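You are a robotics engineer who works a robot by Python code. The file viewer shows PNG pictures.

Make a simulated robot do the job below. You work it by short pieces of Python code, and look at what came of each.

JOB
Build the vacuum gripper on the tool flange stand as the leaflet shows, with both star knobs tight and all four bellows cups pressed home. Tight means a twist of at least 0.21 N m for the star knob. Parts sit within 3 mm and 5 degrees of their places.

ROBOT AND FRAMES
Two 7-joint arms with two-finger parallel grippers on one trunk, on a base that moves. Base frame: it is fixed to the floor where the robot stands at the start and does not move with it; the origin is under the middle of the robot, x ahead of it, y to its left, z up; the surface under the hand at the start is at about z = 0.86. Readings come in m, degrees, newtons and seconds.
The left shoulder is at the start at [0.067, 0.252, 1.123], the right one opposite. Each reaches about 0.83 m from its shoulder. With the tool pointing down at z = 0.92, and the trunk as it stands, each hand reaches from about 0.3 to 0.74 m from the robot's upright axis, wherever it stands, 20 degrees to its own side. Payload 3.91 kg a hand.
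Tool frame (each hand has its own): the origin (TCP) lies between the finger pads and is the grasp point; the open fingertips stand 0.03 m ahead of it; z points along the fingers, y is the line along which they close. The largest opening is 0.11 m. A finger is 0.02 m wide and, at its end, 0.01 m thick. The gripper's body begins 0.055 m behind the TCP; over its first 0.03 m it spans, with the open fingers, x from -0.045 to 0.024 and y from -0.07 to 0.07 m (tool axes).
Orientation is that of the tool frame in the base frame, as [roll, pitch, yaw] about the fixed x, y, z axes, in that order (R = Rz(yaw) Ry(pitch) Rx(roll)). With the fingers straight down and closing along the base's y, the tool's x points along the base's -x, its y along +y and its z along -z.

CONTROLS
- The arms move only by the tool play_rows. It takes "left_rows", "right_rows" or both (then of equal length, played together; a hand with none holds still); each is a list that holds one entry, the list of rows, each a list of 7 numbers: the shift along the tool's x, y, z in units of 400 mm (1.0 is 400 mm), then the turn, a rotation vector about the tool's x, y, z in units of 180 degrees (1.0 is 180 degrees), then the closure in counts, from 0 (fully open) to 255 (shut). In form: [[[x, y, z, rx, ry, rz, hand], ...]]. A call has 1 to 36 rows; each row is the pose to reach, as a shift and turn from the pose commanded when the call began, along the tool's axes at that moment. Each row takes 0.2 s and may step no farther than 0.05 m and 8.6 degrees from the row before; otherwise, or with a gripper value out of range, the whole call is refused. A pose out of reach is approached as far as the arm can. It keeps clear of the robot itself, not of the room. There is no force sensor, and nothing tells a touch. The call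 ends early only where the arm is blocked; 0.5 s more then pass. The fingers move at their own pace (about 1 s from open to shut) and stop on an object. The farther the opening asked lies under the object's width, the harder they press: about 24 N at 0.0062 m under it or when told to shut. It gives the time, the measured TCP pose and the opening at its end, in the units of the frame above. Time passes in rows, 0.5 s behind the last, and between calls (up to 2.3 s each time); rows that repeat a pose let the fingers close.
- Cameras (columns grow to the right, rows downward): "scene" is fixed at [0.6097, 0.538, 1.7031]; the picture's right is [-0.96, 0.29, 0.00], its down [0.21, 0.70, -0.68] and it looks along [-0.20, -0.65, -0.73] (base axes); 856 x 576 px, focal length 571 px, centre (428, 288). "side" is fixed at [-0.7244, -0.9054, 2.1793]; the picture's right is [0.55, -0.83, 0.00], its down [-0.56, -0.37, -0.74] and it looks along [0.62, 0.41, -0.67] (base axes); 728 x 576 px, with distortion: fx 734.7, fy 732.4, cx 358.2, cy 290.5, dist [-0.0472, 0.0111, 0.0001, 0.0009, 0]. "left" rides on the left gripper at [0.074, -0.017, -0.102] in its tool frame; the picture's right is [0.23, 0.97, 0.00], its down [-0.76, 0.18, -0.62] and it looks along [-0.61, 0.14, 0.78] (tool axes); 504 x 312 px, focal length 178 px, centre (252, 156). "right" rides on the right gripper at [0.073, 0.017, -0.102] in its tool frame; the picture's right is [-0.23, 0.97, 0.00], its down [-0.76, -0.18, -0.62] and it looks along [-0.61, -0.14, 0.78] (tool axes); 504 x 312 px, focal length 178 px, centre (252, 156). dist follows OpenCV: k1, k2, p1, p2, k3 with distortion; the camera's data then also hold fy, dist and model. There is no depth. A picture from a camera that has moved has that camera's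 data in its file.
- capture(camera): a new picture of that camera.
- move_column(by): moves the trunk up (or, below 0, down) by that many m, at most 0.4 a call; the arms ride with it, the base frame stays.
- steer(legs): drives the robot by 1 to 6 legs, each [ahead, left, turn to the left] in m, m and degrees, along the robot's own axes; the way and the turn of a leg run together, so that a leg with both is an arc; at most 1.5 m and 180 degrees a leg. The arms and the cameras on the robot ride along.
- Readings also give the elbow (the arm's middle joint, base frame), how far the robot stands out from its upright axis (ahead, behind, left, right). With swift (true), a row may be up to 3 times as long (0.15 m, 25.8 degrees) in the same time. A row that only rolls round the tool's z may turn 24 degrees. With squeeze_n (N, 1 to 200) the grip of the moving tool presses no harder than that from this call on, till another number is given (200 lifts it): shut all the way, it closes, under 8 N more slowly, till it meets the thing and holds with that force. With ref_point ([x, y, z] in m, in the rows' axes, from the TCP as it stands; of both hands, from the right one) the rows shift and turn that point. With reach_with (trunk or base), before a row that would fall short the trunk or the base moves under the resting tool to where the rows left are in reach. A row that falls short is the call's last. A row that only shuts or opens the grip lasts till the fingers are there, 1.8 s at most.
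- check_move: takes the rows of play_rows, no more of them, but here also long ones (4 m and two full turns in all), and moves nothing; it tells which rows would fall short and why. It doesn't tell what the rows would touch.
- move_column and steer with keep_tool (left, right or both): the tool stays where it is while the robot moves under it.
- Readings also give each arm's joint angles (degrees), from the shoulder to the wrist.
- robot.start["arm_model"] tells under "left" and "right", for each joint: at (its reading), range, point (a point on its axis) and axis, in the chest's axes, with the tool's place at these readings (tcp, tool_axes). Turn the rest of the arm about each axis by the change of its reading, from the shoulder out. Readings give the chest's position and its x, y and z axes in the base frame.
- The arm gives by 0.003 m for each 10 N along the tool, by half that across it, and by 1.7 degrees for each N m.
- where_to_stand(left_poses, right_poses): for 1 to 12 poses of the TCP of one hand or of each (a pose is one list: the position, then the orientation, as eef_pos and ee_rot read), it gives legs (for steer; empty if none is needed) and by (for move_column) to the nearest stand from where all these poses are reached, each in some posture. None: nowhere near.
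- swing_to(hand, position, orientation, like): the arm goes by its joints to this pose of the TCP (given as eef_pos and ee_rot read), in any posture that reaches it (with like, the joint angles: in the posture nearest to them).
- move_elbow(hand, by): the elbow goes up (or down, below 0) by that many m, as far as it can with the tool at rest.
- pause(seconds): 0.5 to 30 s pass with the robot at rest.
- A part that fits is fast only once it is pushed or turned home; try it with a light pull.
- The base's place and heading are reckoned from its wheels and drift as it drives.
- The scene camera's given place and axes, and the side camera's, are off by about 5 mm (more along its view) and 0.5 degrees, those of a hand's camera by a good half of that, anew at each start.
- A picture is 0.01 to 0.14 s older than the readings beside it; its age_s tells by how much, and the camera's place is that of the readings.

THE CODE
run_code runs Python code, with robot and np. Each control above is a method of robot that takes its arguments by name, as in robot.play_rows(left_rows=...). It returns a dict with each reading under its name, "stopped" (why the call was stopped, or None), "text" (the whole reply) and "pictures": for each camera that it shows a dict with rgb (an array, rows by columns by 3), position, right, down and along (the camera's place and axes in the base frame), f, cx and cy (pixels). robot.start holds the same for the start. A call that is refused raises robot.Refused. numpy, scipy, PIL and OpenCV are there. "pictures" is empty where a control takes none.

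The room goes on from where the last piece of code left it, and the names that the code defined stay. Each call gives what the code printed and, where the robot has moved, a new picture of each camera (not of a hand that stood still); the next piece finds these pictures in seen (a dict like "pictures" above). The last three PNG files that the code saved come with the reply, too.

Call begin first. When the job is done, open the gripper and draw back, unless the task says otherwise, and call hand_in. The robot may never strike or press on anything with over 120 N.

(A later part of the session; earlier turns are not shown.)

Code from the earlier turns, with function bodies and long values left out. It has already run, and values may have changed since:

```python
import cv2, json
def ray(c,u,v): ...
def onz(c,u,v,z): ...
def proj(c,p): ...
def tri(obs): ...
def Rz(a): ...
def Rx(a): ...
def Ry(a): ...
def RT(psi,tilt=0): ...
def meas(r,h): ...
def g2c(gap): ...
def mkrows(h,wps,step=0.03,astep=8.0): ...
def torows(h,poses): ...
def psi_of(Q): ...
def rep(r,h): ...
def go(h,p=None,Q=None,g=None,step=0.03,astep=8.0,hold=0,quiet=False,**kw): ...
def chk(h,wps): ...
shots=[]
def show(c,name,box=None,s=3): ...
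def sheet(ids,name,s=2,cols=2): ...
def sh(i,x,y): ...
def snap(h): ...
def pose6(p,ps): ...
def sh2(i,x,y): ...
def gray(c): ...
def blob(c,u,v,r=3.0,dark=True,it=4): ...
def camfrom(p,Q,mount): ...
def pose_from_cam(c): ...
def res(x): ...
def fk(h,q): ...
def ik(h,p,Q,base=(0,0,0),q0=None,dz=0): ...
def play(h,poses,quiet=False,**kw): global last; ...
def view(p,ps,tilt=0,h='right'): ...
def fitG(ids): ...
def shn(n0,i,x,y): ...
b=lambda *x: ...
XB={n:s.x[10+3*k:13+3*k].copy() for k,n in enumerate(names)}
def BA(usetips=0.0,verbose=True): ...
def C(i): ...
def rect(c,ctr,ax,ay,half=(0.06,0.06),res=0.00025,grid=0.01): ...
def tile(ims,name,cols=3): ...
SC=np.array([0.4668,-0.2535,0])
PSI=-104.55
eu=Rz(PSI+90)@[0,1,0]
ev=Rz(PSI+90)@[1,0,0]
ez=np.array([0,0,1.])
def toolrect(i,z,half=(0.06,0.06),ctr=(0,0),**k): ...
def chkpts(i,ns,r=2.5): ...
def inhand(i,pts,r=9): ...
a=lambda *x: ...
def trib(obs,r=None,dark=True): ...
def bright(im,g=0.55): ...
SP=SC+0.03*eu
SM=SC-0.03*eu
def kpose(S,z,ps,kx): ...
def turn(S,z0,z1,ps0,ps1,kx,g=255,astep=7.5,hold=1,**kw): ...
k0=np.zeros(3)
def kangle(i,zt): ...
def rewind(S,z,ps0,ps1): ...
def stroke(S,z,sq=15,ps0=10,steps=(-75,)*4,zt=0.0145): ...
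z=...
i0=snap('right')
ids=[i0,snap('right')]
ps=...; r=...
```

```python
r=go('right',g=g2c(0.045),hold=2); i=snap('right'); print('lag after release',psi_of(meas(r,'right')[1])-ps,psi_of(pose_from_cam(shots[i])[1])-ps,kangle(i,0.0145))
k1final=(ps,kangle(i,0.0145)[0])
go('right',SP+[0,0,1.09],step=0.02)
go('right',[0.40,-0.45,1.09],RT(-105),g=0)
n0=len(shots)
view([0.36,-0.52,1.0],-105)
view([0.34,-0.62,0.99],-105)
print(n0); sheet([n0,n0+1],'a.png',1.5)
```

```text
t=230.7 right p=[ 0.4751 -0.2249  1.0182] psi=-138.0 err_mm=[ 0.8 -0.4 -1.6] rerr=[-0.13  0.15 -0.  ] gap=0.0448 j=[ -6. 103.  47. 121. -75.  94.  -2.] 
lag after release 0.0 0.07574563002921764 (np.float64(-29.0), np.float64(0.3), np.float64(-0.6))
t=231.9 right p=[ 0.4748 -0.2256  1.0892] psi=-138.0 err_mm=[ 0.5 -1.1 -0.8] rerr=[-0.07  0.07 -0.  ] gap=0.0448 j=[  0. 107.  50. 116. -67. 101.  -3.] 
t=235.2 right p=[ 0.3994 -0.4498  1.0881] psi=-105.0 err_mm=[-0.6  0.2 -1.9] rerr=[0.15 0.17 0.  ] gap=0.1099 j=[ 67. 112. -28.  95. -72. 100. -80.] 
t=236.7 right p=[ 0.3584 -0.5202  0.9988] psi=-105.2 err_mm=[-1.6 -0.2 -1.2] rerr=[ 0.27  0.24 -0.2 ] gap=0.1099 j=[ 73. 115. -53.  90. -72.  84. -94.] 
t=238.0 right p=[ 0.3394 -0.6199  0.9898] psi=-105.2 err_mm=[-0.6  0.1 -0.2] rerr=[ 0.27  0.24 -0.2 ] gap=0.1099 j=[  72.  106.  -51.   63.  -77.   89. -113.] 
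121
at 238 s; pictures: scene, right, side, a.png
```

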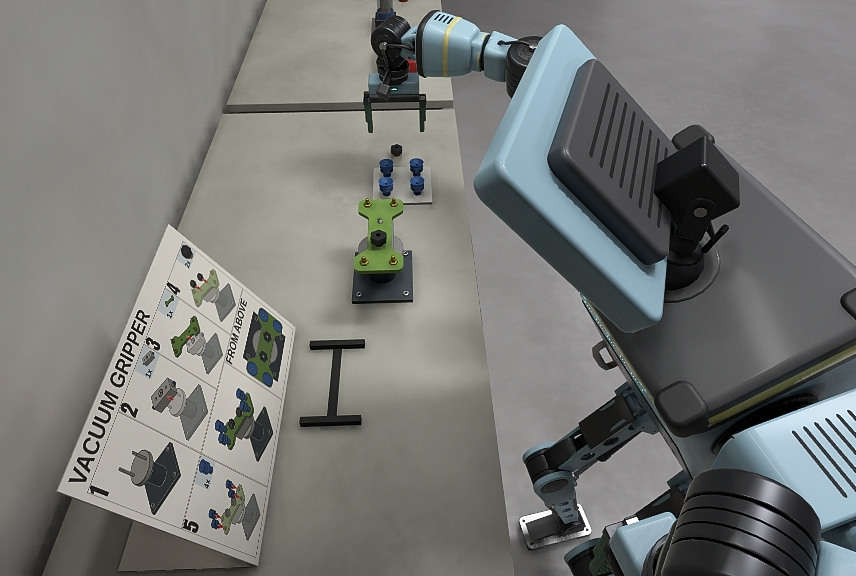

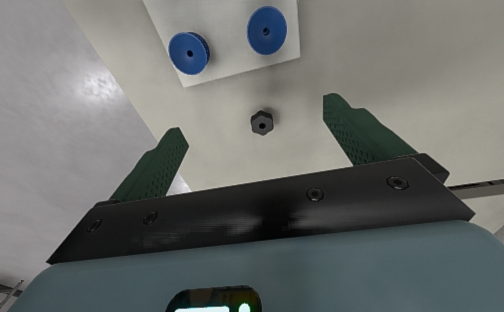

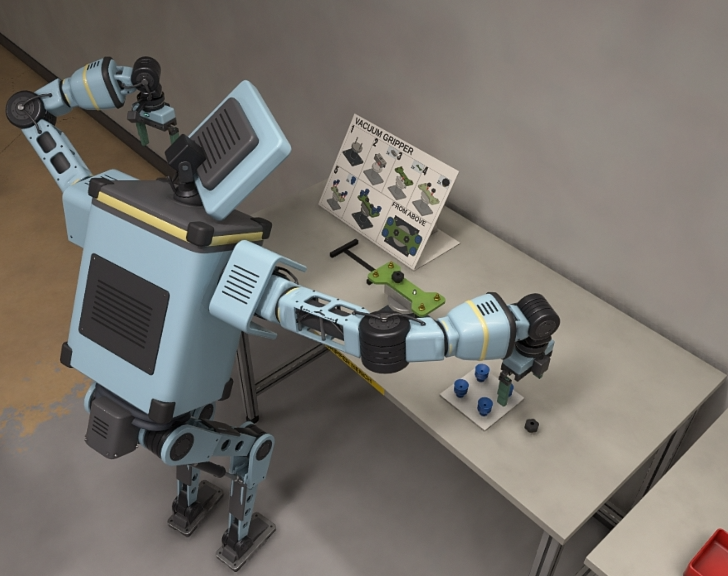

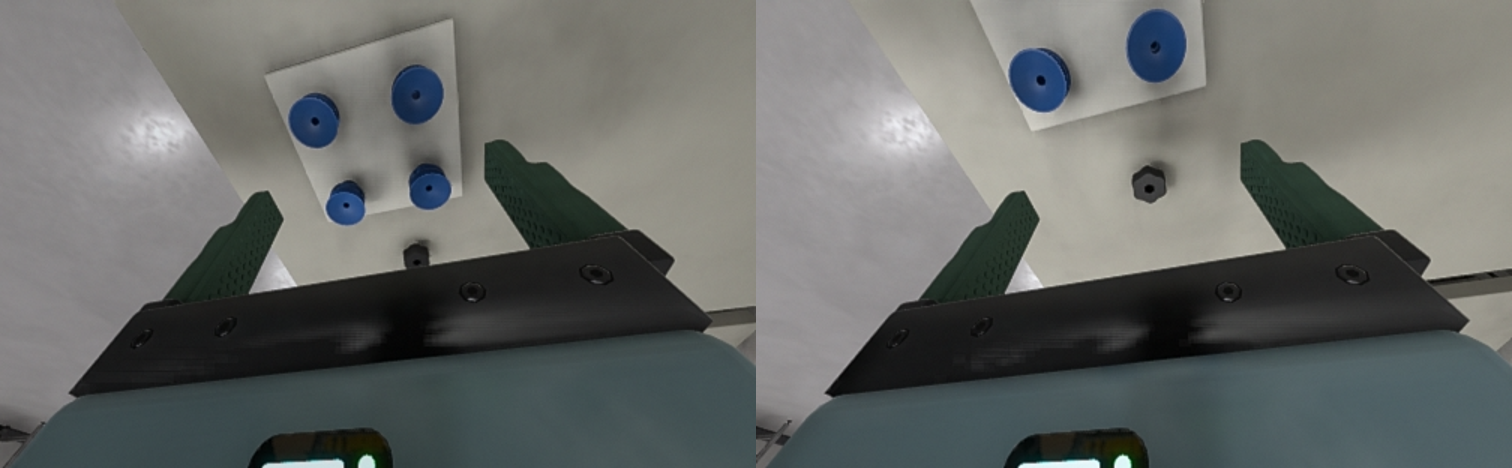

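```python
c=C(122);u,v=blob(c,(1149.5-756)/1.5,188.5/1.5,4);K2=onz(c,u,v,0.882);print(K2);K2[2]=0
n0=len(shots)
view(K2+[0,0,0.96],-105)
view(K2+[0,0,0.935],-105)
view(K2+[0,0,0.935],-150)
tile([bright(rect(C(i),K2+[0,0,0.882],[1,0,0],[0,1,0],(0.025,0.025),0.0001,0.005),0.7) for i in [122]+list(range(n0,n0+3))],'a.png',2);print(n0)
```

```text
[ 0.3318 -0.6664  0.882 ]
t=239.0 right p=[ 0.3312 -0.6652  0.9585] psi=-105.2 err_mm=[-0.6  1.2 -1.5] rerr=[ 0.27  0.24 -0.2 ] gap=0.1099 j=[  69.   96.  -44.   45.  -84.   91. -124.] 
t=239.8 right p=[ 0.3322 -0.6667  0.9346] psi=-105.2 err_mm=[ 0.4 -0.3 -0.4] rerr=[ 0.17  0.26 -0.2 ] gap=0.1099 j=[  68.   96.  -49.   45.  -79.   86. -124.] 
t=241.5 right p=[ 0.3321 -0.6669  0.9342] psi=-149.9 err_mm=[ 0.3 -0.5 -0.8] rerr=[-0.24  0.21  0.1 ] gap=0.1099 j=[ 65.  97. -48.  46. -78.  86. -79.] 
123
at 242 s; pictures: scene, right, side, a.png
```

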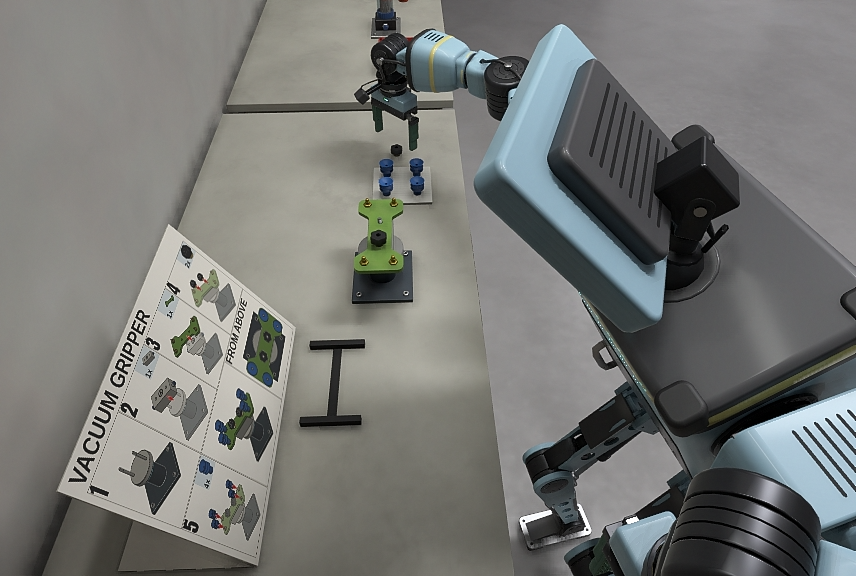

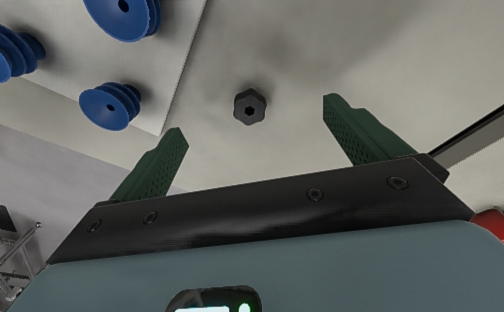

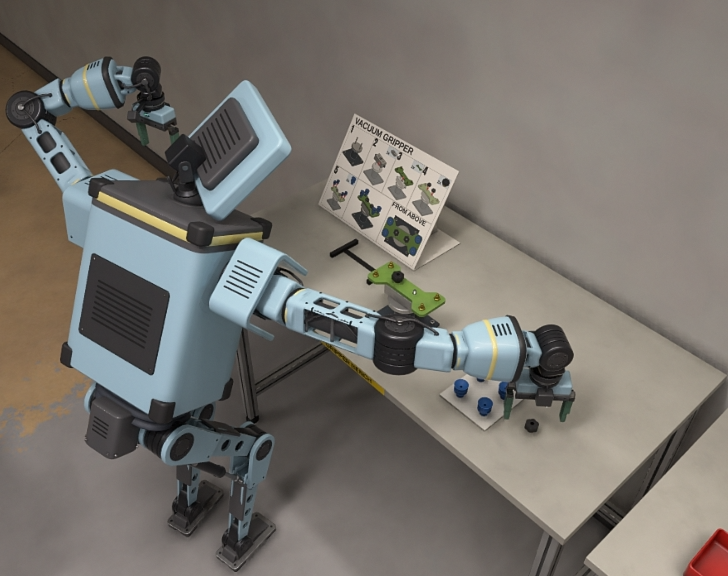

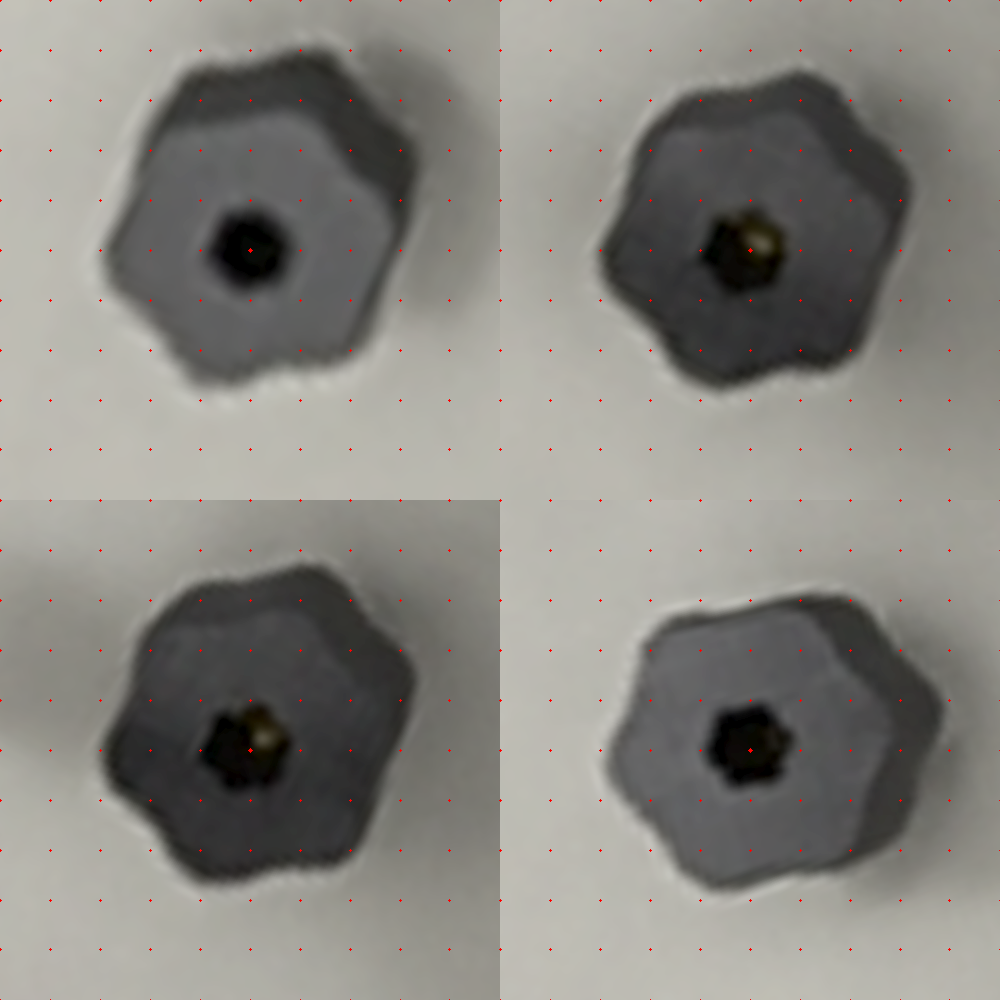

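```python
K2g=K2+[-0.0002,0.0002,0]
go('right',K2g+[0,0,0.935],RT(-80),g=g2c(0.045),hold=1)
go('right',K2g+[0,0,0.897],step=0.010,hold=2); i1=snap('right')
go('right',g=255,hold=4,squeeze_n=20); i2=snap('right')
go('right',K2g+[0,0,0.93],step=0.012,hold=2); i3=snap('right')
tile([bright(toolrect(i,0.0145,(0.025,0.025),res=0.0001,grid=0.005)) for i in(i1,i2,i3)],'a.png'); print(i1,i2,i3,[kangle(i,0.0145) for i in (i1,i2,i3)])
```

```text
t=243.7 right p=[ 0.332  -0.6665  0.9344] psi=-80.3 err_mm=[ 0.4 -0.3 -0.6] rerr=[ 0.02 -0.1  -0.3 ] gap=0.0457 j=[  71.   96.  -53.   46.  -80.   86. -149.] 
t=245.0 right p=[ 0.3318 -0.6664  0.8972] psi=-80.0 err_mm=[ 0.2 -0.2  0.2] rerr=[ 0.02 -0.1  -0.  ] gap=0.0457 j=[  69.   95.  -58.   45.  -74.   80. -150.] 
t=246.7 right p=[ 0.3317 -0.6665  0.8971] psi=-80.1 err_mm=[ 0.1 -0.3  0.1] rerr=[-0.06 -0.21 -0.1 ] gap=0.0271 j=[  69.   95.  -58.   45.  -74.   80. -150.] 
t=247.9 right p=[ 0.3312 -0.6666  0.9296] psi=-80.0 err_mm=[-0.4 -0.4 -0.4] rerr=[ 0.02 -0.1  -0.  ] gap=0.0271 j=[  70.   96.  -53.   46.  -79.   85. -149.] 
126 127 128 [(np.float64(-29.0), np.float64(1.5), np.float64(0.0)), (np.float64(-29.0), np.float64(1.5), np.float64(0.3)), (np.float64(-29.0), np.float64(1.5), np.float64(0.3))]
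at 248 s; pictures: scene, right, side, a.png
```

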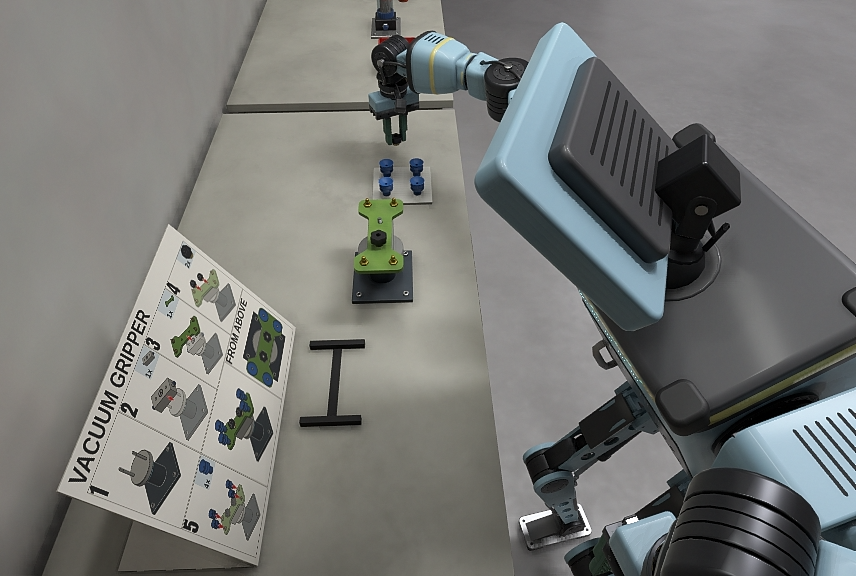

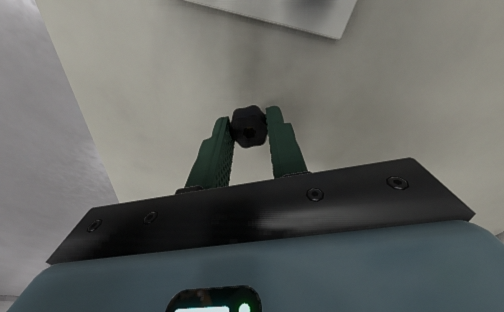

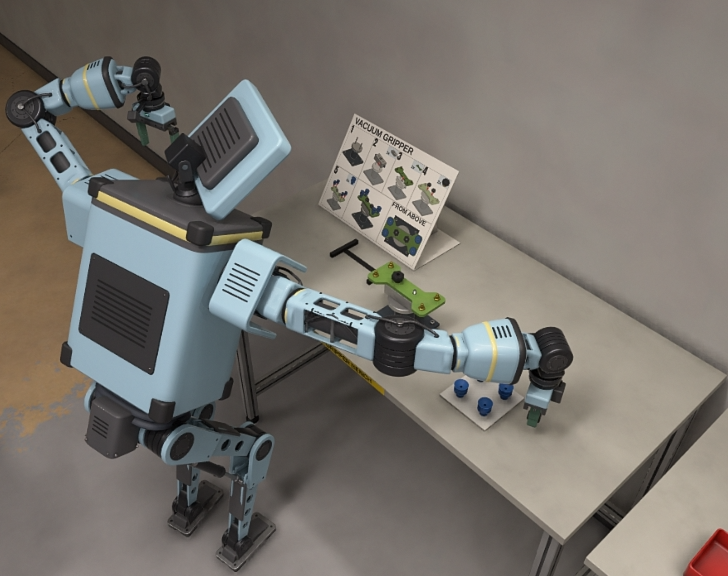

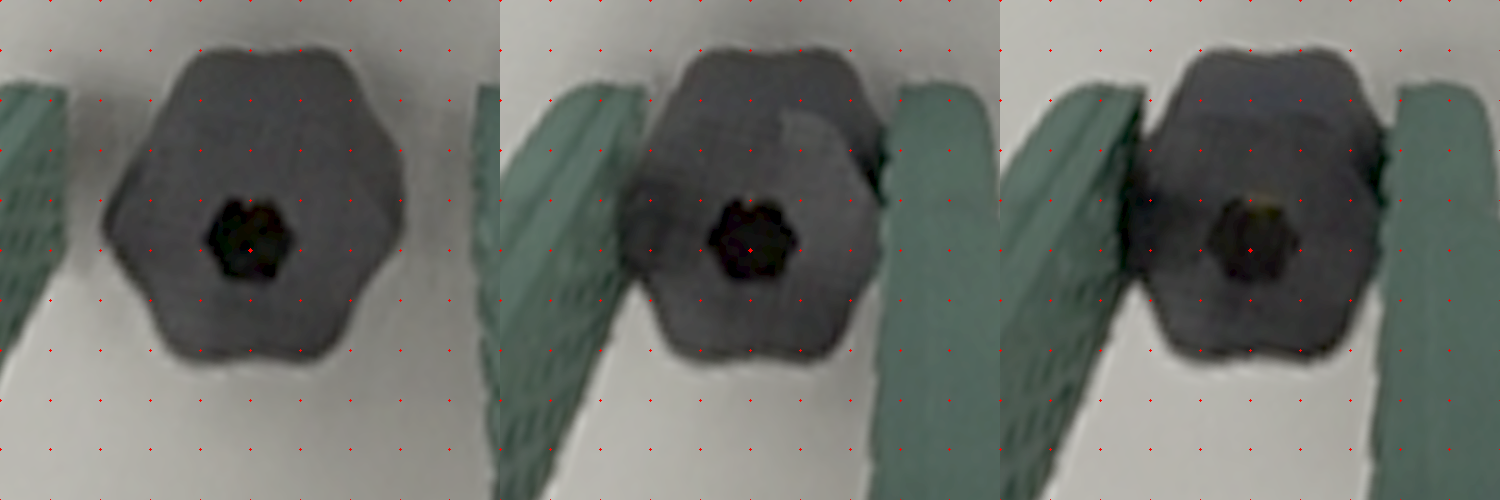

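```python
kx=np.array([0.0008,0,0])
go('right',K2g+[0.01,0.03,1.07],RT(-100),step=0.025)
r=go('right',SM+[0,0,1.07],RT(-70),step=0.025); print(r["right joints allow a turn about the tool's z of"])
j7=r['right_joint angles'][6]; psmax=-70+(j7+172); print('psmax',psmax)
PS0=min(10,round(psmax-12)); print(PS0)
go('right',SM+[0,0,1.055],RT(PS0),step=0.02,hold=2); i1=snap('right')
go('right',*kpose(SM,1.036,PS0,kx),step=0.007,hold=2); i2=snap('right')
for i in(i1,i2): chkpts(i,['sA','sB'],3)
tile([bright(rect(C(i),SC+[0,0,0.9915],eu,-ev,(0.06,0.04),0.00015,0.01),0.7) for i in(i1,i2)],'a.png',2)
```

```text
t=249.6 right p=[ 0.3401 -0.6362  1.0695] psi=-99.9 err_mm=[-1.5  0.  -0.5] rerr=[ 0.15 -0.33  0.1 ] gap=0.0271 j=[  61.   99.  -16.   50.  -94.  107. -124.] 
t=253.1 right p=[ 0.4589 -0.2833  1.0686] psi=-69.9 err_mm=[-0.4 -0.8 -1.4] rerr=[-0.22  0.03  0.1 ] gap=0.0271 j=[ 32. 110.   9. 115. -67.  92. -84.] 
[280.0, -90.0]
psmax 18.200000000000003
6
t=255.5 right p=[ 0.4589 -0.2827  1.0535] psi=6.1 err_mm=[-0.4 -0.2 -1.5] rerr=[-0.21  0.08  0.1 ] gap=0.0271 j=[  28.  103.   15.  116.  -72.   97. -157.] 
t=256.6 right p=[ 0.4597 -0.2831  1.0352] psi=5.9 err_mm=[-0.4 -0.6 -0.8] rerr=[-0.  -0.  -0.1] gap=0.0271 j=[  28.  101.   14.  117.  -75.   96. -157.] 
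129 sA [320.   46.1] hand is off by mm [-0.4 -0.7]
129 sB [235.7  32.7] hand is off by mm [ 0.1 -0.2]
130 sA [324.5  47.4] hand is off by mm [-0.1 -0.8]
130 sB [234.3  33.2] hand is off by mm [ 0.1 -0.4]
at 257 s; pictures: scene, right, side, a.png
```

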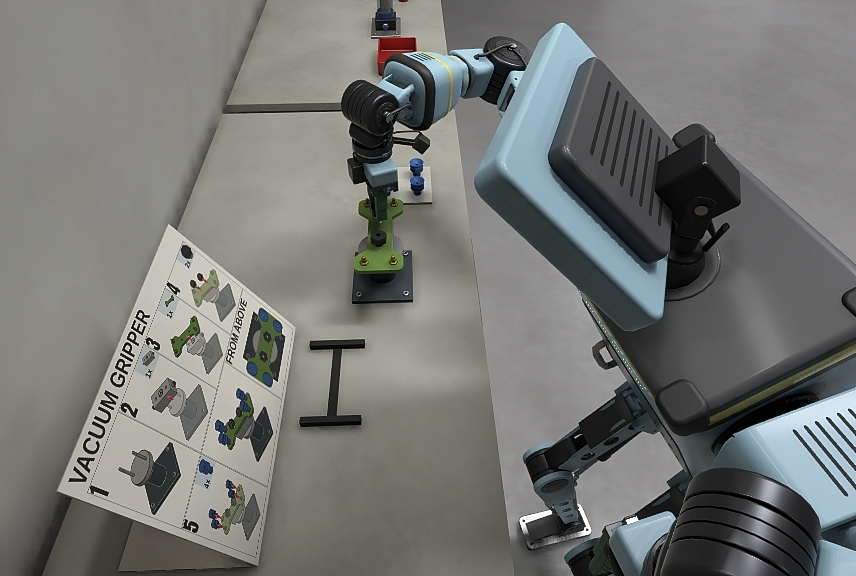

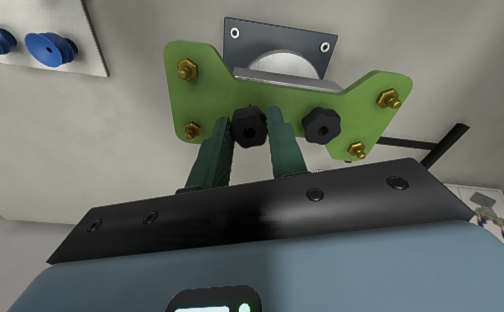

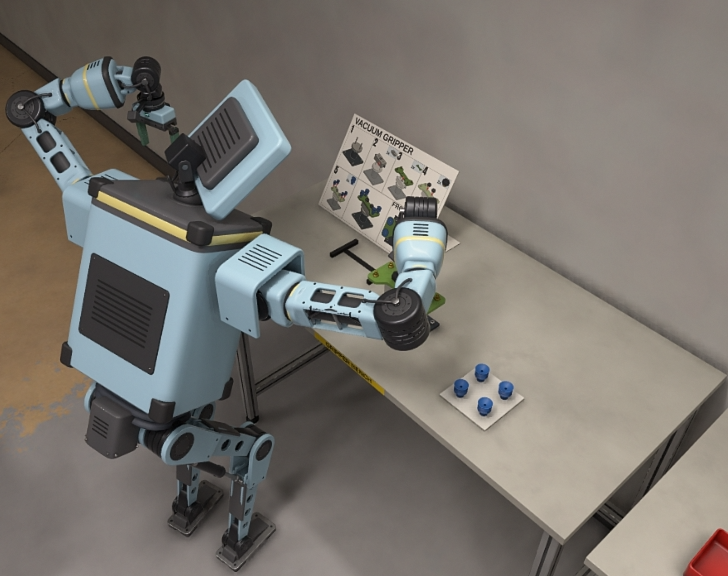

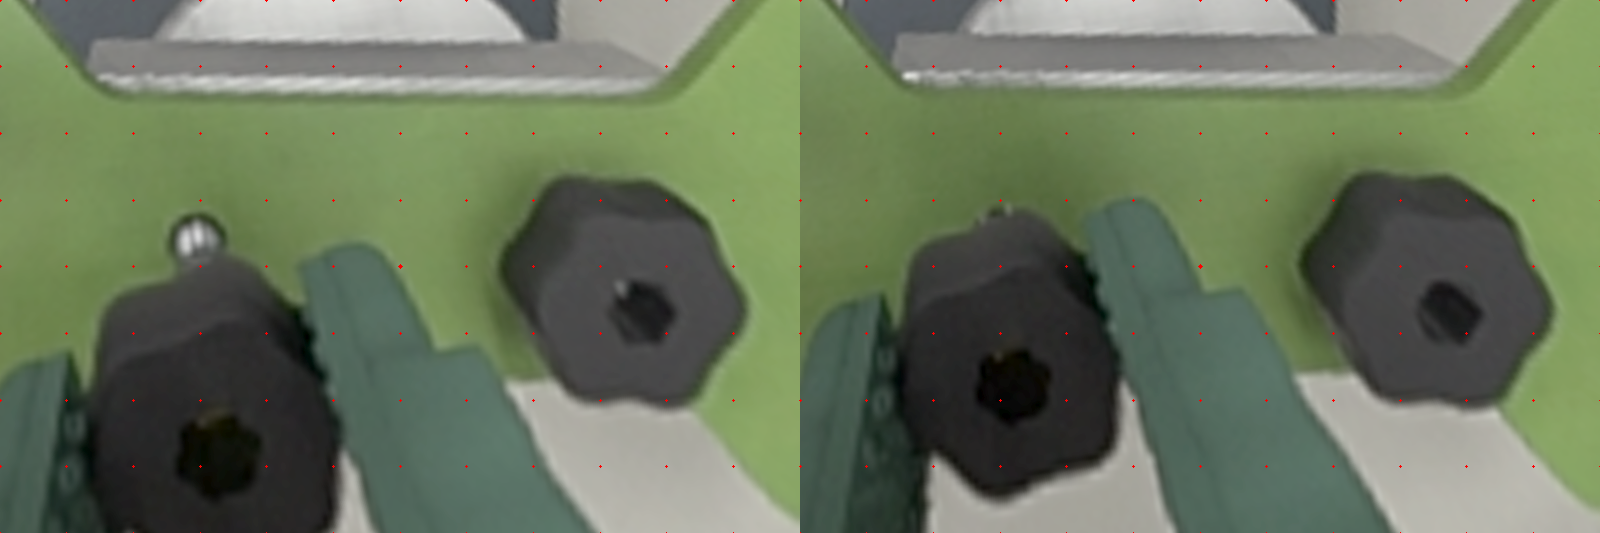

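```python
SMo=SM+[0.0002,0.0003,0]
ids=[]
for z in(1.031,1.028,1.026,1.024,1.0225):
    r=go('right',*kpose(SMo,z,PS0,kx),step=0.002,hold=1); i=snap('right');ids.append(i); print('   cam z',round(pose_from_cam(shots[i])[0][2],4))
    if r['right_eef_pos'][2]-z>0.0018: break
tile([bright(toolrect(i,0.0145,(0.025,0.025),res=0.00015,grid=0.005)) for i in ids],'a.png',5)
```

```text
t=257.5 right p=[ 0.459  -0.2814  1.0295] psi=5.9 err_mm=[-1.3  0.8 -1.5] rerr=[-0.09 -0.11 -0.1 ] gap=0.0271 j=[  27.  101.   13.  117.  -75.   95. -156.] 
   cam z 1.0312
t=258.2 right p=[ 0.4602 -0.2829  1.0269] psi=5.9 err_mm=[-0.1 -0.7 -1.1] rerr=[-0.  -0.  -0.1] gap=0.0271 j=[  27.  100.   13.  118.  -76.   95. -156.] 
   cam z 1.027
t=258.8 right p=[ 0.4584 -0.2833  1.0236] psi=6.0 err_mm=[-1.9 -1.1 -2.4] rerr=[0.1  0.01 0.  ] gap=0.0272 j=[  27.  100.   13.  118.  -76.   95. -156.] 
   cam z 1.0251
t=259.4 right p=[ 0.4584 -0.2833  1.0235] psi=5.9 err_mm=[-1.9 -1.1 -0.5] rerr=[-0.  -0.  -0.1] gap=0.0271 j=[  27.  100.   13.  118.  -76.   95. -156.] 
   cam z 1.0251
t=259.9 right p=[ 0.4584 -0.2833  1.0235] psi=5.9 err_mm=[-1.9 -1.1  1. ] rerr=[-0.  -0.  -0.1] gap=0.0271 j=[  27.  100.   13.  118.  -76.   95. -156.] 
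   cam z 1.0251
at 260 s; pictures: scene, right, side, a.png
```

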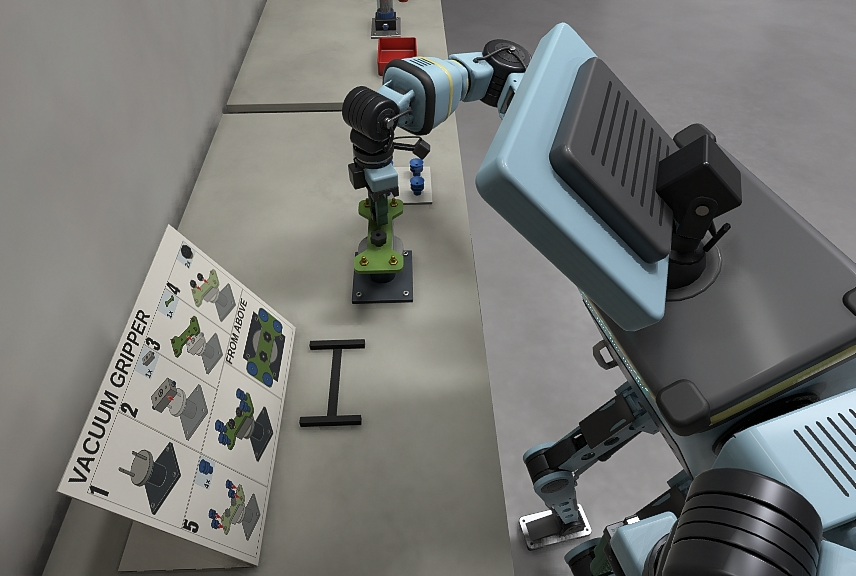

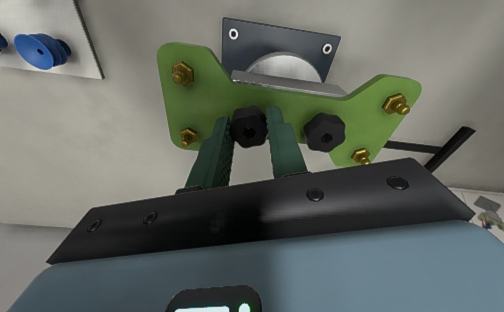

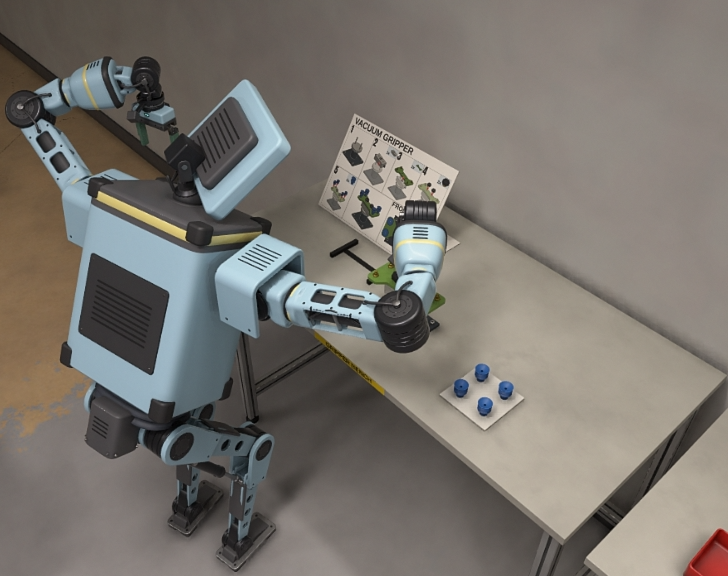

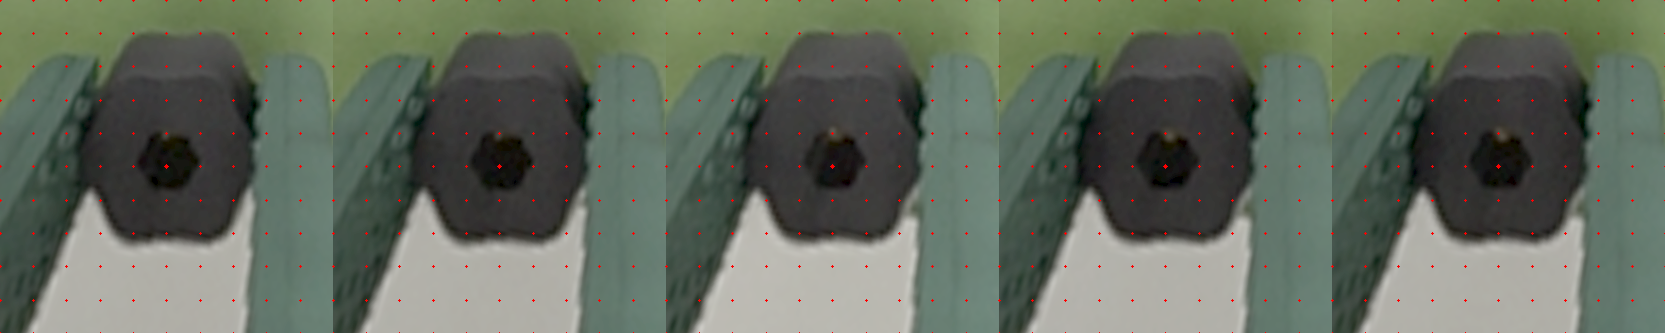

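```python
ids=[];ps=PS0;z=1.023
def lag(r,ps): return round((psi_of(meas(r,'right')[1])-ps+180)%360-180,2)
for k in range(5):
    r=turn(SM,z,z-0.0002,ps,ps-60,kx);ps-=60;z-=0.0002
    i=snap('right');ids.append(i); print('   cam z',round(pose_from_cam(shots[i])[0][2],4),'lag',lag(r,ps))
    if lag(r,ps)>0.6: break
r=go('right',*kpose(SM,1.0235,ps,kx),hold=1)
r=go('right',*kpose(SM,1.0265,ps,kx),step=0.002,hold=2); ids.append(snap('right'))
r=go('right',*kpose(SM,1.0238,ps,kx),step=0.002,hold=1)
tile([bright(toolrect(i,0.0145,(0.025,0.025),res=0.00015,grid=0.005)) for i in ids],'a.png',3)
```

```text
t=261.9 right p=[ 0.4584 -0.2836  1.0233] psi=-53.8 err_mm=[-1.3 -0.4  0.5] rerr=[-0.06  0.08  0.2 ] gap=0.0271 j=[ 30. 102.   8. 118. -74.  92. -98.] 
   cam z 1.025 lag 0.2
t=263.9 right p=[ 0.4581 -0.2836  1.0231] psi=-113.8 err_mm=[-0.8 -0.3  0.5] rerr=[-0.  -0.   0.2] gap=0.0271 j=[ 32. 107.   3. 118. -72.  88. -39.] 
   cam z 1.0248 lag 0.2
t=265.8 right p=[ 0.4581 -0.283   1.0246] psi=-173.9 err_mm=[-0.4 -0.4  2.2] rerr=[0.1  0.01 0.1 ] gap=0.0271 j=[ 32. 114.  -2. 118. -68.  80.  19.] 
   cam z 1.0249 lag 0.1
t=267.7 right p=[ 0.4582 -0.2827  1.0244] psi=126.1 err_mm=[-0.6 -0.8  2.2] rerr=[-0.16 -0.12  0.1 ] gap=0.0271 j=[ 31. 123.  -7. 118. -62.  72.  75.] 
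   cam z 1.0235 lag 0.1
t=269.6 right p=[ 0.4585 -0.2827  1.0242] psi=66.1 err_mm=[-1.1 -0.9  2.2] rerr=[-0.17 -0.14  0.1 ] gap=0.0271 j=[ 28. 133. -12. 118. -54.  63. 128.] 
   cam z 1.0244 lag 0.1
t=270.1 right p=[ 0.4585 -0.2827  1.0242] psi=66.0 err_mm=[-1.1 -0.9  0.7] rerr=[-0.13 -0.05  0.  ] gap=0.0271 j=[ 28. 133. -12. 118. -54.  63. 128.] 
t=271.0 right p=[ 0.4585 -0.2827  1.0242] psi=66.0 err_mm=[-1.1 -0.9 -2.3] rerr=[-0.13 -0.05  0.  ] gap=0.0271 j=[ 28. 133. -12. 118. -54.  63. 128.] 
t=271.7 right p=[ 0.4585 -0.2827  1.0242] psi=66.0 err_mm=[-1.1 -0.9  0.4] rerr=[-0.13 -0.05  0.  ] gap=0.0271 j=[ 28. 133. -12. 118. -54.  63. 128.]
at 272 s; pictures: scene, right, side, a.png
```

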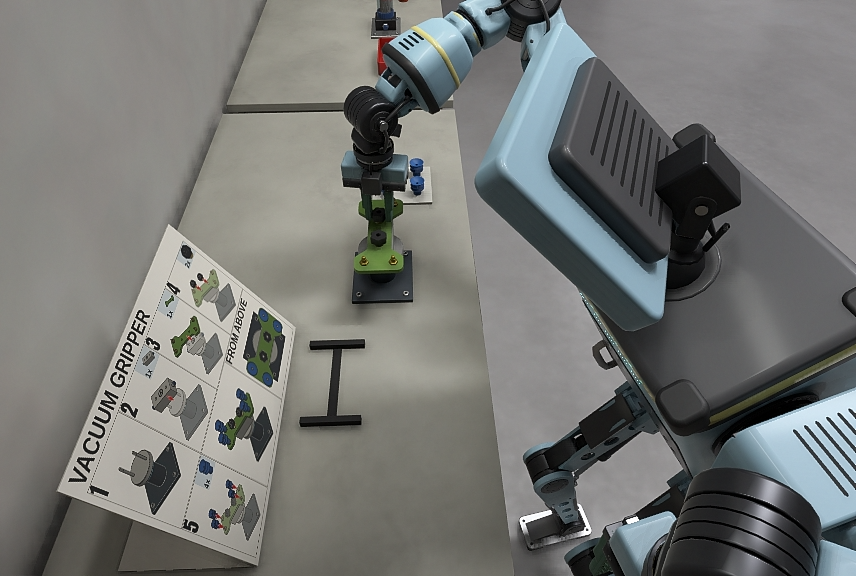

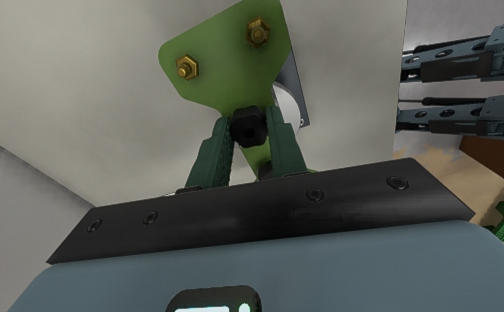

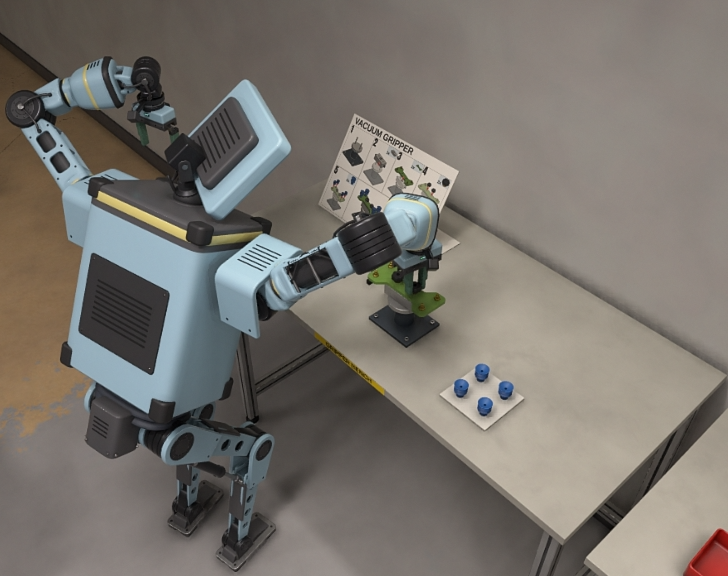

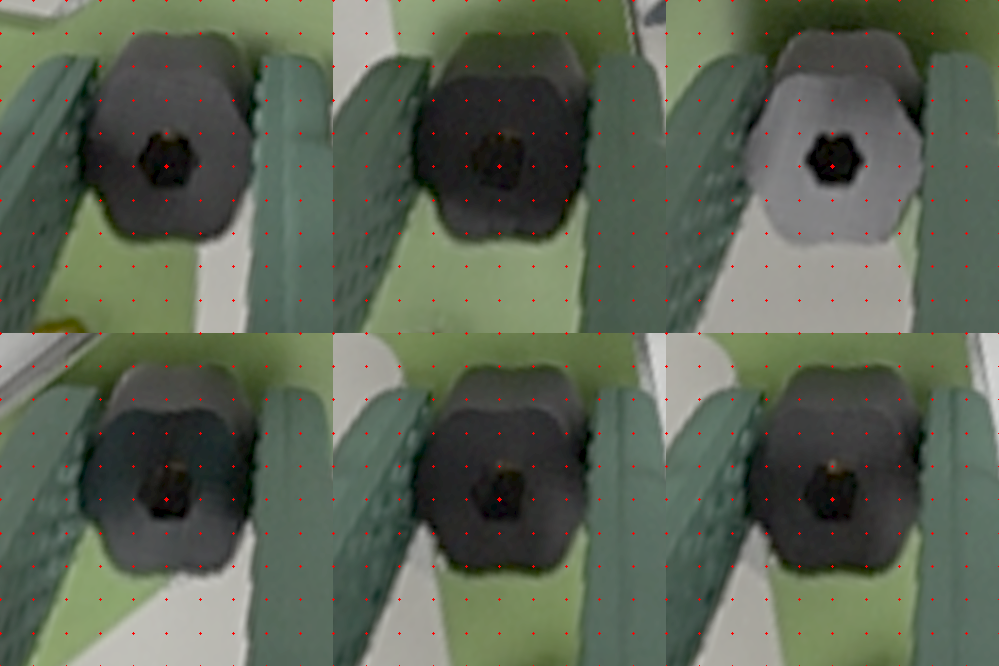

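```python
def lag2(r,ps):
    i=snap('right'); return (lag(r,ps)+(psi_of(pose_from_cam(shots[i])[1])-ps+180)%360-180)/2
tot=300; z=1.024; done=False
while not done and tot<1900:
    rewind(SM,z,ps,-54); ps=-54
    r=go('right',g=255,hold=3,squeeze_n=20); log=[]
    while ps>-294:
        d=40 if tot<1200 else 20
        d=min(d,ps+294)
        r=turn(SM,z,z-d/360*0.00125,ps,ps-d,k0,quiet=True); ps-=d; tot+=d; z-=d/360*0.00125
        L=lag2(r,ps); log.append((tot,round(L,2),r['right_finger_gap']))
        if L>0.4 or r['right_finger_gap']>0.0278: done=True;break
    print(log); rep(r,'right')
print(ps,z,kangle(len(shots)-1,0.0145))
tile([bright(toolrect(i,0.0145,(0.025,0.025),res=0.00015,grid=0.005)) for i in range(len(shots)-3,len(shots))],'a.png',3)
```

```text
t=278.0 right p=[ 0.4606 -0.282   1.0238] psi=-53.9 err_mm=[ 1.3  0.5 -0.2] rerr=[ 0.04 -0.22  0.1 ] gap=0.0271 j=[ 30. 101.   9. 118. -76.  94. -97.] 
[(340, np.float64(-0.21), 0.0271), (380, np.float64(0.09), 0.0271), (420, np.float64(0.1), 0.0271), (460, np.float64(-0.15), 0.0271), (500, np.float64(0.02), 0.0271), (540, np.float64(0.08), 0.0271)]
t=287.2 right p=[ 0.4582 -0.283   1.0229] psi=66.0 err_mm=[-1.1 -0.5 -0.3] rerr=[ 0.04  0.09 -0.  ] gap=0.0271 j=[ 28. 132. -11. 118. -54.  63. 129.] 
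t=293.1 right p=[ 0.4583 -0.2834  1.023 ] psi=-53.8 err_mm=[-1.  -0.9 -0.2] rerr=[0.1 0.2 0.2] gap=0.0272 j=[ 29. 101.   9. 118. -75.  93. -97.] 
[(580, np.float64(-0.1), 0.0272), (620, np.float64(-0.02), 0.0272), (660, np.float64(0.08), 0.0272), (700, np.float64(0.1), 0.0272), (740, np.float64(0.15), 0.0272), (780, np.float64(-0.03), 0.0272)]
t=302.2 right p=[ 0.4589 -0.2826  1.0214] psi=65.9 err_mm=[-0.4 -0.1 -0.9] rerr=[-0.13 -0.05 -0.1 ] gap=0.0272 j=[ 28. 131. -11. 118. -56.  64. 130.] 
t=308.3 right p=[ 0.4597 -0.2831  1.0217] psi=-54.1 err_mm=[ 0.4 -0.6 -0.6] rerr=[ 0.14 -0.02 -0.1 ] gap=0.0272 j=[ 29. 101.   9. 118. -76.  94. -97.] 
[(820, np.float64(0.11), 0.0272), (860, np.float64(0.09), 0.0272), (900, np.float64(-0.07), 0.0272), (940, np.float64(-0.17), 0.0272), (980, np.float64(-0.13), 0.0272), (1020, np.float64(0.14), 0.0272)]
t=318.0 right p=[ 0.4598 -0.2822  1.0204] psi=66.1 err_mm=[ 0.5  0.3 -1.1] rerr=[ 0.09 -0.04  0.1 ] gap=0.0272 j=[ 28. 130. -10. 118. -56.  65. 130.] 
t=324.6 right p=[ 0.4587 -0.2823  1.0203] psi=-54.0 err_mm=[-0.6  0.2 -1.2] rerr=[ 0.06 -0.08 -0.  ] gap=0.0272 j=[ 29. 101.  10. 118. -76.  94. -97.] 
[(1060, np.float64(0.09), 0.0272), (1100, np.float64(0.14), 0.0272), (1140, np.float64(0.08), 0.0272), (1180, np.float64(0.07), 0.0272), (1220, np.float64(-0.05), 0.0272), (1240, np.float64(-0.24), 0.0272), (1260, np.float64(-0.0), 0.0272)]
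t=334.0 right p=[ 0.458  -0.2825  1.0198] psi=66.0 err_mm=[-1.3  0.  -0.9] rerr=[-0.14  0.17 -0.  ] gap=0.0272 j=[ 29. 129. -10. 118. -57.  66. 131.] 
t=340.0 right p=[ 0.4577 -0.2825  1.0197] psi=-54.0 err_mm=[-1.6  0.  -1. ] rerr=[-0.16 -0.12 -0.  ] gap=0.0272 j=[ 29. 101.  10. 118. -76.  94. -96.] 
[(1280, np.float64(-0.07), 0.0272), (1300, np.float64(0.1), 0.0272), (1320, np.float64(-0.1), 0.0272), (1340, np.float64(0.01), 0.0272), (1360, np.float64(0.11), 0.0272), (1380, np.float64(0.03), 0.0272), (1400, np.float64(0.13), 0.0272), (1420, np.float64(0.01), 0.0272), (1440, np.float64(0.27), 0.0272), (1460, np.float64(0.0), 0.0272), (1480, np.float64(0.38), 0.0272), (1500, np.float64(0.42), 0.0272)]
t=351.0 right p=[ 0.4581 -0.2834  1.0211] psi=66.4 err_mm=[-1.2 -0.9  1.3] rerr=[ 0.05 -0.13  0.4 ] gap=0.0272 j=[ 29. 128. -10. 118. -58.  66. 131.] 
-294 1.0198333333333327 (np.float64(29.0), np.float64(1.2), np.float64(0.9))
at 351 s; pictures: scene, right, side, a.png
```

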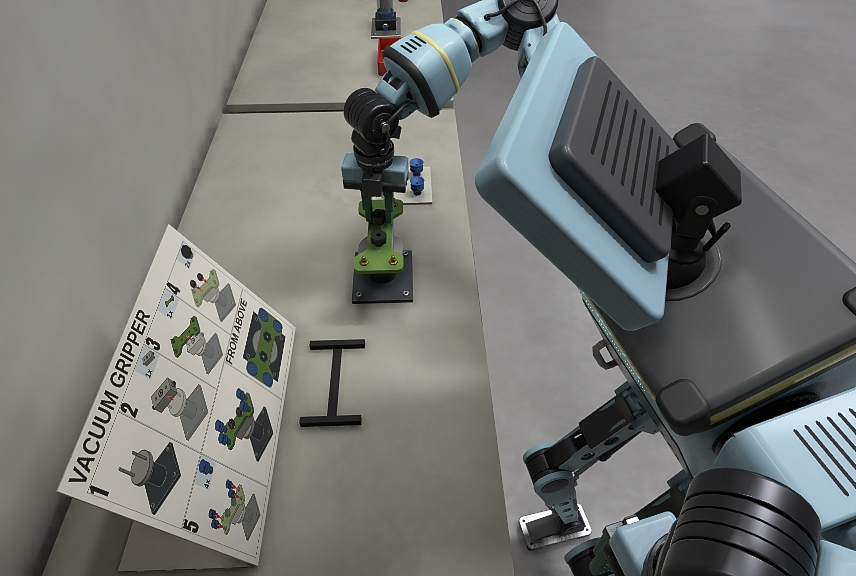

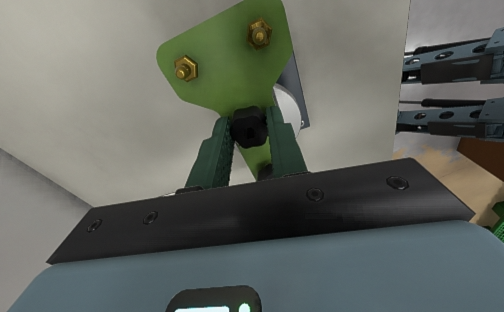

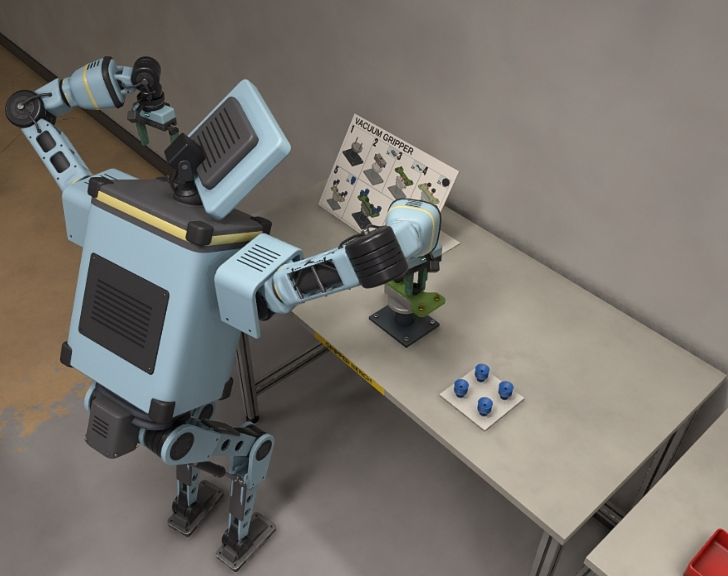

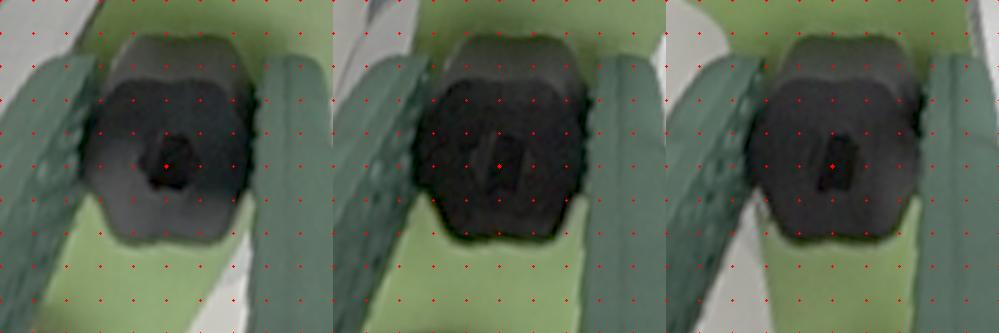

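```python
rewind(SM,z,ps,-114); ps=-114
r=go('right',g=255,hold=3,squeeze_n=30); print('lag0',lag2(r,ps)); Ls=[]
for d in (1,1,2,3,3,3,3,3,3,3,3,3,3):
    r=go('right',*kpose(SM,z,ps-d,k0),quiet=True); ps-=d; L=lag2(r,ps); Ls.append(L)
    print(ps,round(L,2),r['right_finger_gap'],kangle(len(shots)-1,0.0145)[0])
    if (len(Ls)>1 and np.mean(Ls[-2:])>0.66) or r['right_finger_gap']>0.028: break
r=go('right',g=g2c(0.045),hold=2); print('lag after release',lag2(r,ps),kangle(len(shots)-1,0.0145))
```

```text
t=356.3 right p=[ 0.4588 -0.2826  1.0195] psi=-113.9 err_mm=[-0.5 -0.1 -0.3] rerr=[-0.08 -0.18  0.1 ] gap=0.0270 j=[ 31. 104.   5. 118. -74.  90. -38.] 
lag0 0.08933474393181484
-115 0.78 0.027 -29.0
-116 0.84 0.027 29.0
t=358.1 right p=[ 0.4588 -0.2826  1.0195] psi=-115.9 err_mm=[-0.5 -0.1 -0.3] rerr=[-0.09 -0.18  0.1 ] gap=0.0450 j=[ 31. 104.   5. 118. -74.  90. -36.] 
lag after release 0.10412775613262681 (np.float64(-29.0), np.float64(1.2), np.float64(0.6))
at 358 s; pictures: scene, right, side
```

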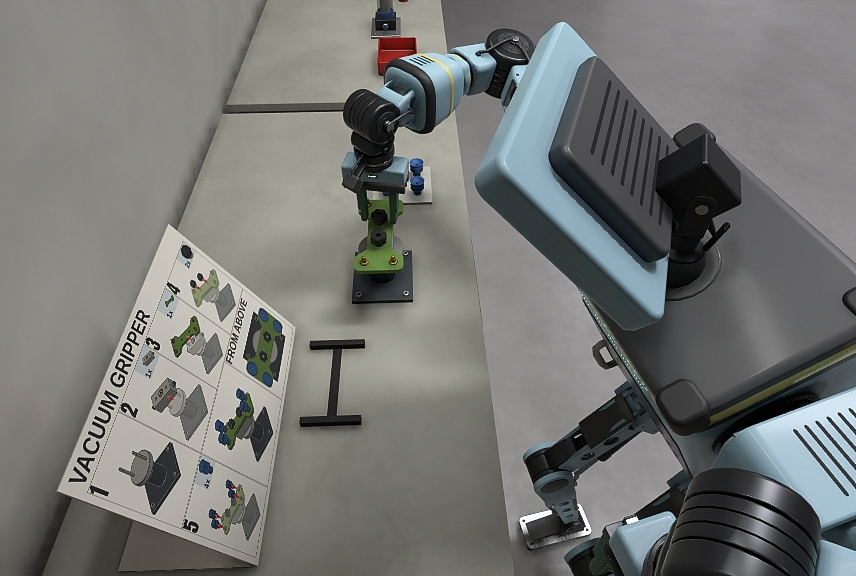

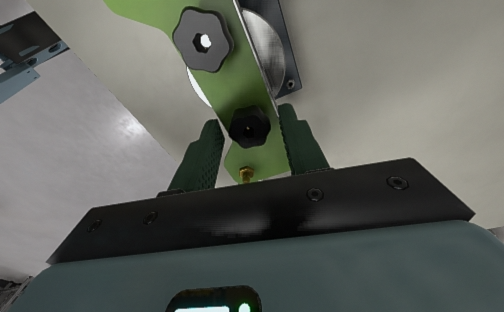

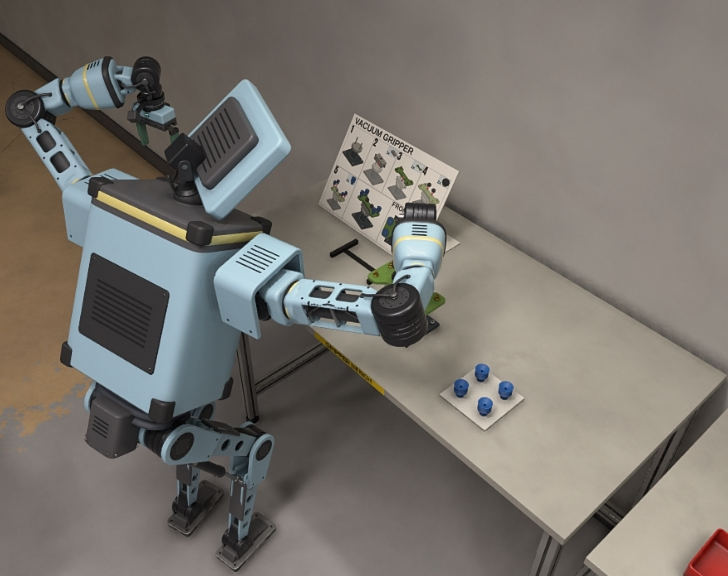

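```python
go('right',SM+[0,0,1.07],step=0.02)
go('right',Q=RT(PSI),g=0,hold=2)
n0=len(shots)
for s_ in (1,-1):
    B=SC+s_*0.082*eu
    for psv in ([PSI,PSI+90,PSI-75] if s_==1 else [PSI-75,PSI,PSI+90]):
        view(B+[0,0,1.06],psv)
print(n0)
tile([rect(C(i),SC+(0.082 if i<n0+3 else -0.082)*eu+[0,0,0.997],ev,eu,(0.045,0.025),0.00012,0.005) for i in range(n0,n0+6)],'a.png',2)
def siderect(i,p,half=(0.03,0.03),res=0.0001,grid=0.005):
    c=C(i);d=c['position']-p;a=np.cross(ez,d);a/=np.linalg.norm(a); print('elev',np.degrees(np.arcsin(d[2]/np.linalg.norm(d))),np.linalg.norm(d)); return rect(c,p,a,ez,half,res,grid)
tile([siderect(21,np.r_[XB['c2'][:2],0.88]),siderect(27,np.r_[XB['c2'][:2],0.88]),siderect(125,np.r_[XB['c3'][:2],0.88])],'b.png',3)
```

```text
t=359.1 right p=[ 0.4585 -0.2814  1.0697] psi=-115.9 err_mm=[-0.8  1.1 -0.3] rerr=[-0.09 -0.18  0.1 ] gap=0.0450 j=[ 31. 109.  10. 115. -68.  93. -37.] 
t=360.0 right p=[ 0.4585 -0.2818  1.0697] psi=-104.4 err_mm=[-0.8  0.7 -0.3] rerr=[-0.12 -0.07  0.15] gap=0.1098 j=[ 31. 108.  11. 115. -68.  94. -48.] 
t=361.4 right p=[ 0.4873 -0.1735  1.0586] psi=-104.5 err_mm=[-0.1  0.6 -1.4] rerr=[-0.03 -0.1   0.05] gap=0.1098 j=[ 11. 125.  25. 120. -59.  77. -36.] 
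t=364.3 right p=[ 0.4869 -0.1756  1.0599] psi=-14.5 err_mm=[-0.5 -1.5 -0.1] rerr=[0.12 0.07 0.05] gap=0.1098 j=[   3.  118.   37.  119.  -64.   85. -122.] 
t=369.3 right p=[ 0.4889 -0.1738  1.0589] psi=-179.5 err_mm=[ 1.5  0.3 -1.1] rerr=[-0.    0.1   0.05] gap=0.1098 j=[ 16. 133.  16. 119. -52.  70.  33.] 
t=371.1 right p=[ 0.4464 -0.333   1.0587] psi=-179.4 err_mm=[ 0.2 -0.1 -1.3] rerr=[-0.    0.1   0.15] gap=0.1098 j=[ 42. 118. -12. 111. -63.  84.  13.] 
t=373.7 right p=[ 0.4461 -0.3333  1.0584] psi=-104.7 err_mm=[-0.1 -0.4 -1.6] rerr=[-0.05 -0.19 -0.15] gap=0.1098 j=[ 48. 107.  -8. 111. -71.  94. -57.] 
t=376.6 right p=[ 0.4462 -0.3326  1.0597] psi=-14.5 err_mm=[ 0.   0.3 -0.3] rerr=[-0.05  0.22  0.05] gap=0.1098 j=[  49.  103.   -7.  111.  -73.   99. -146.] 
183
elev 26.386791858677114 0.3937181045200037
elev 22.233917787626535 0.3830043500501305
elev 49.911450227652224 0.19596698320215314
at 377 s; pictures: scene, right, side, a.png, b.png
```

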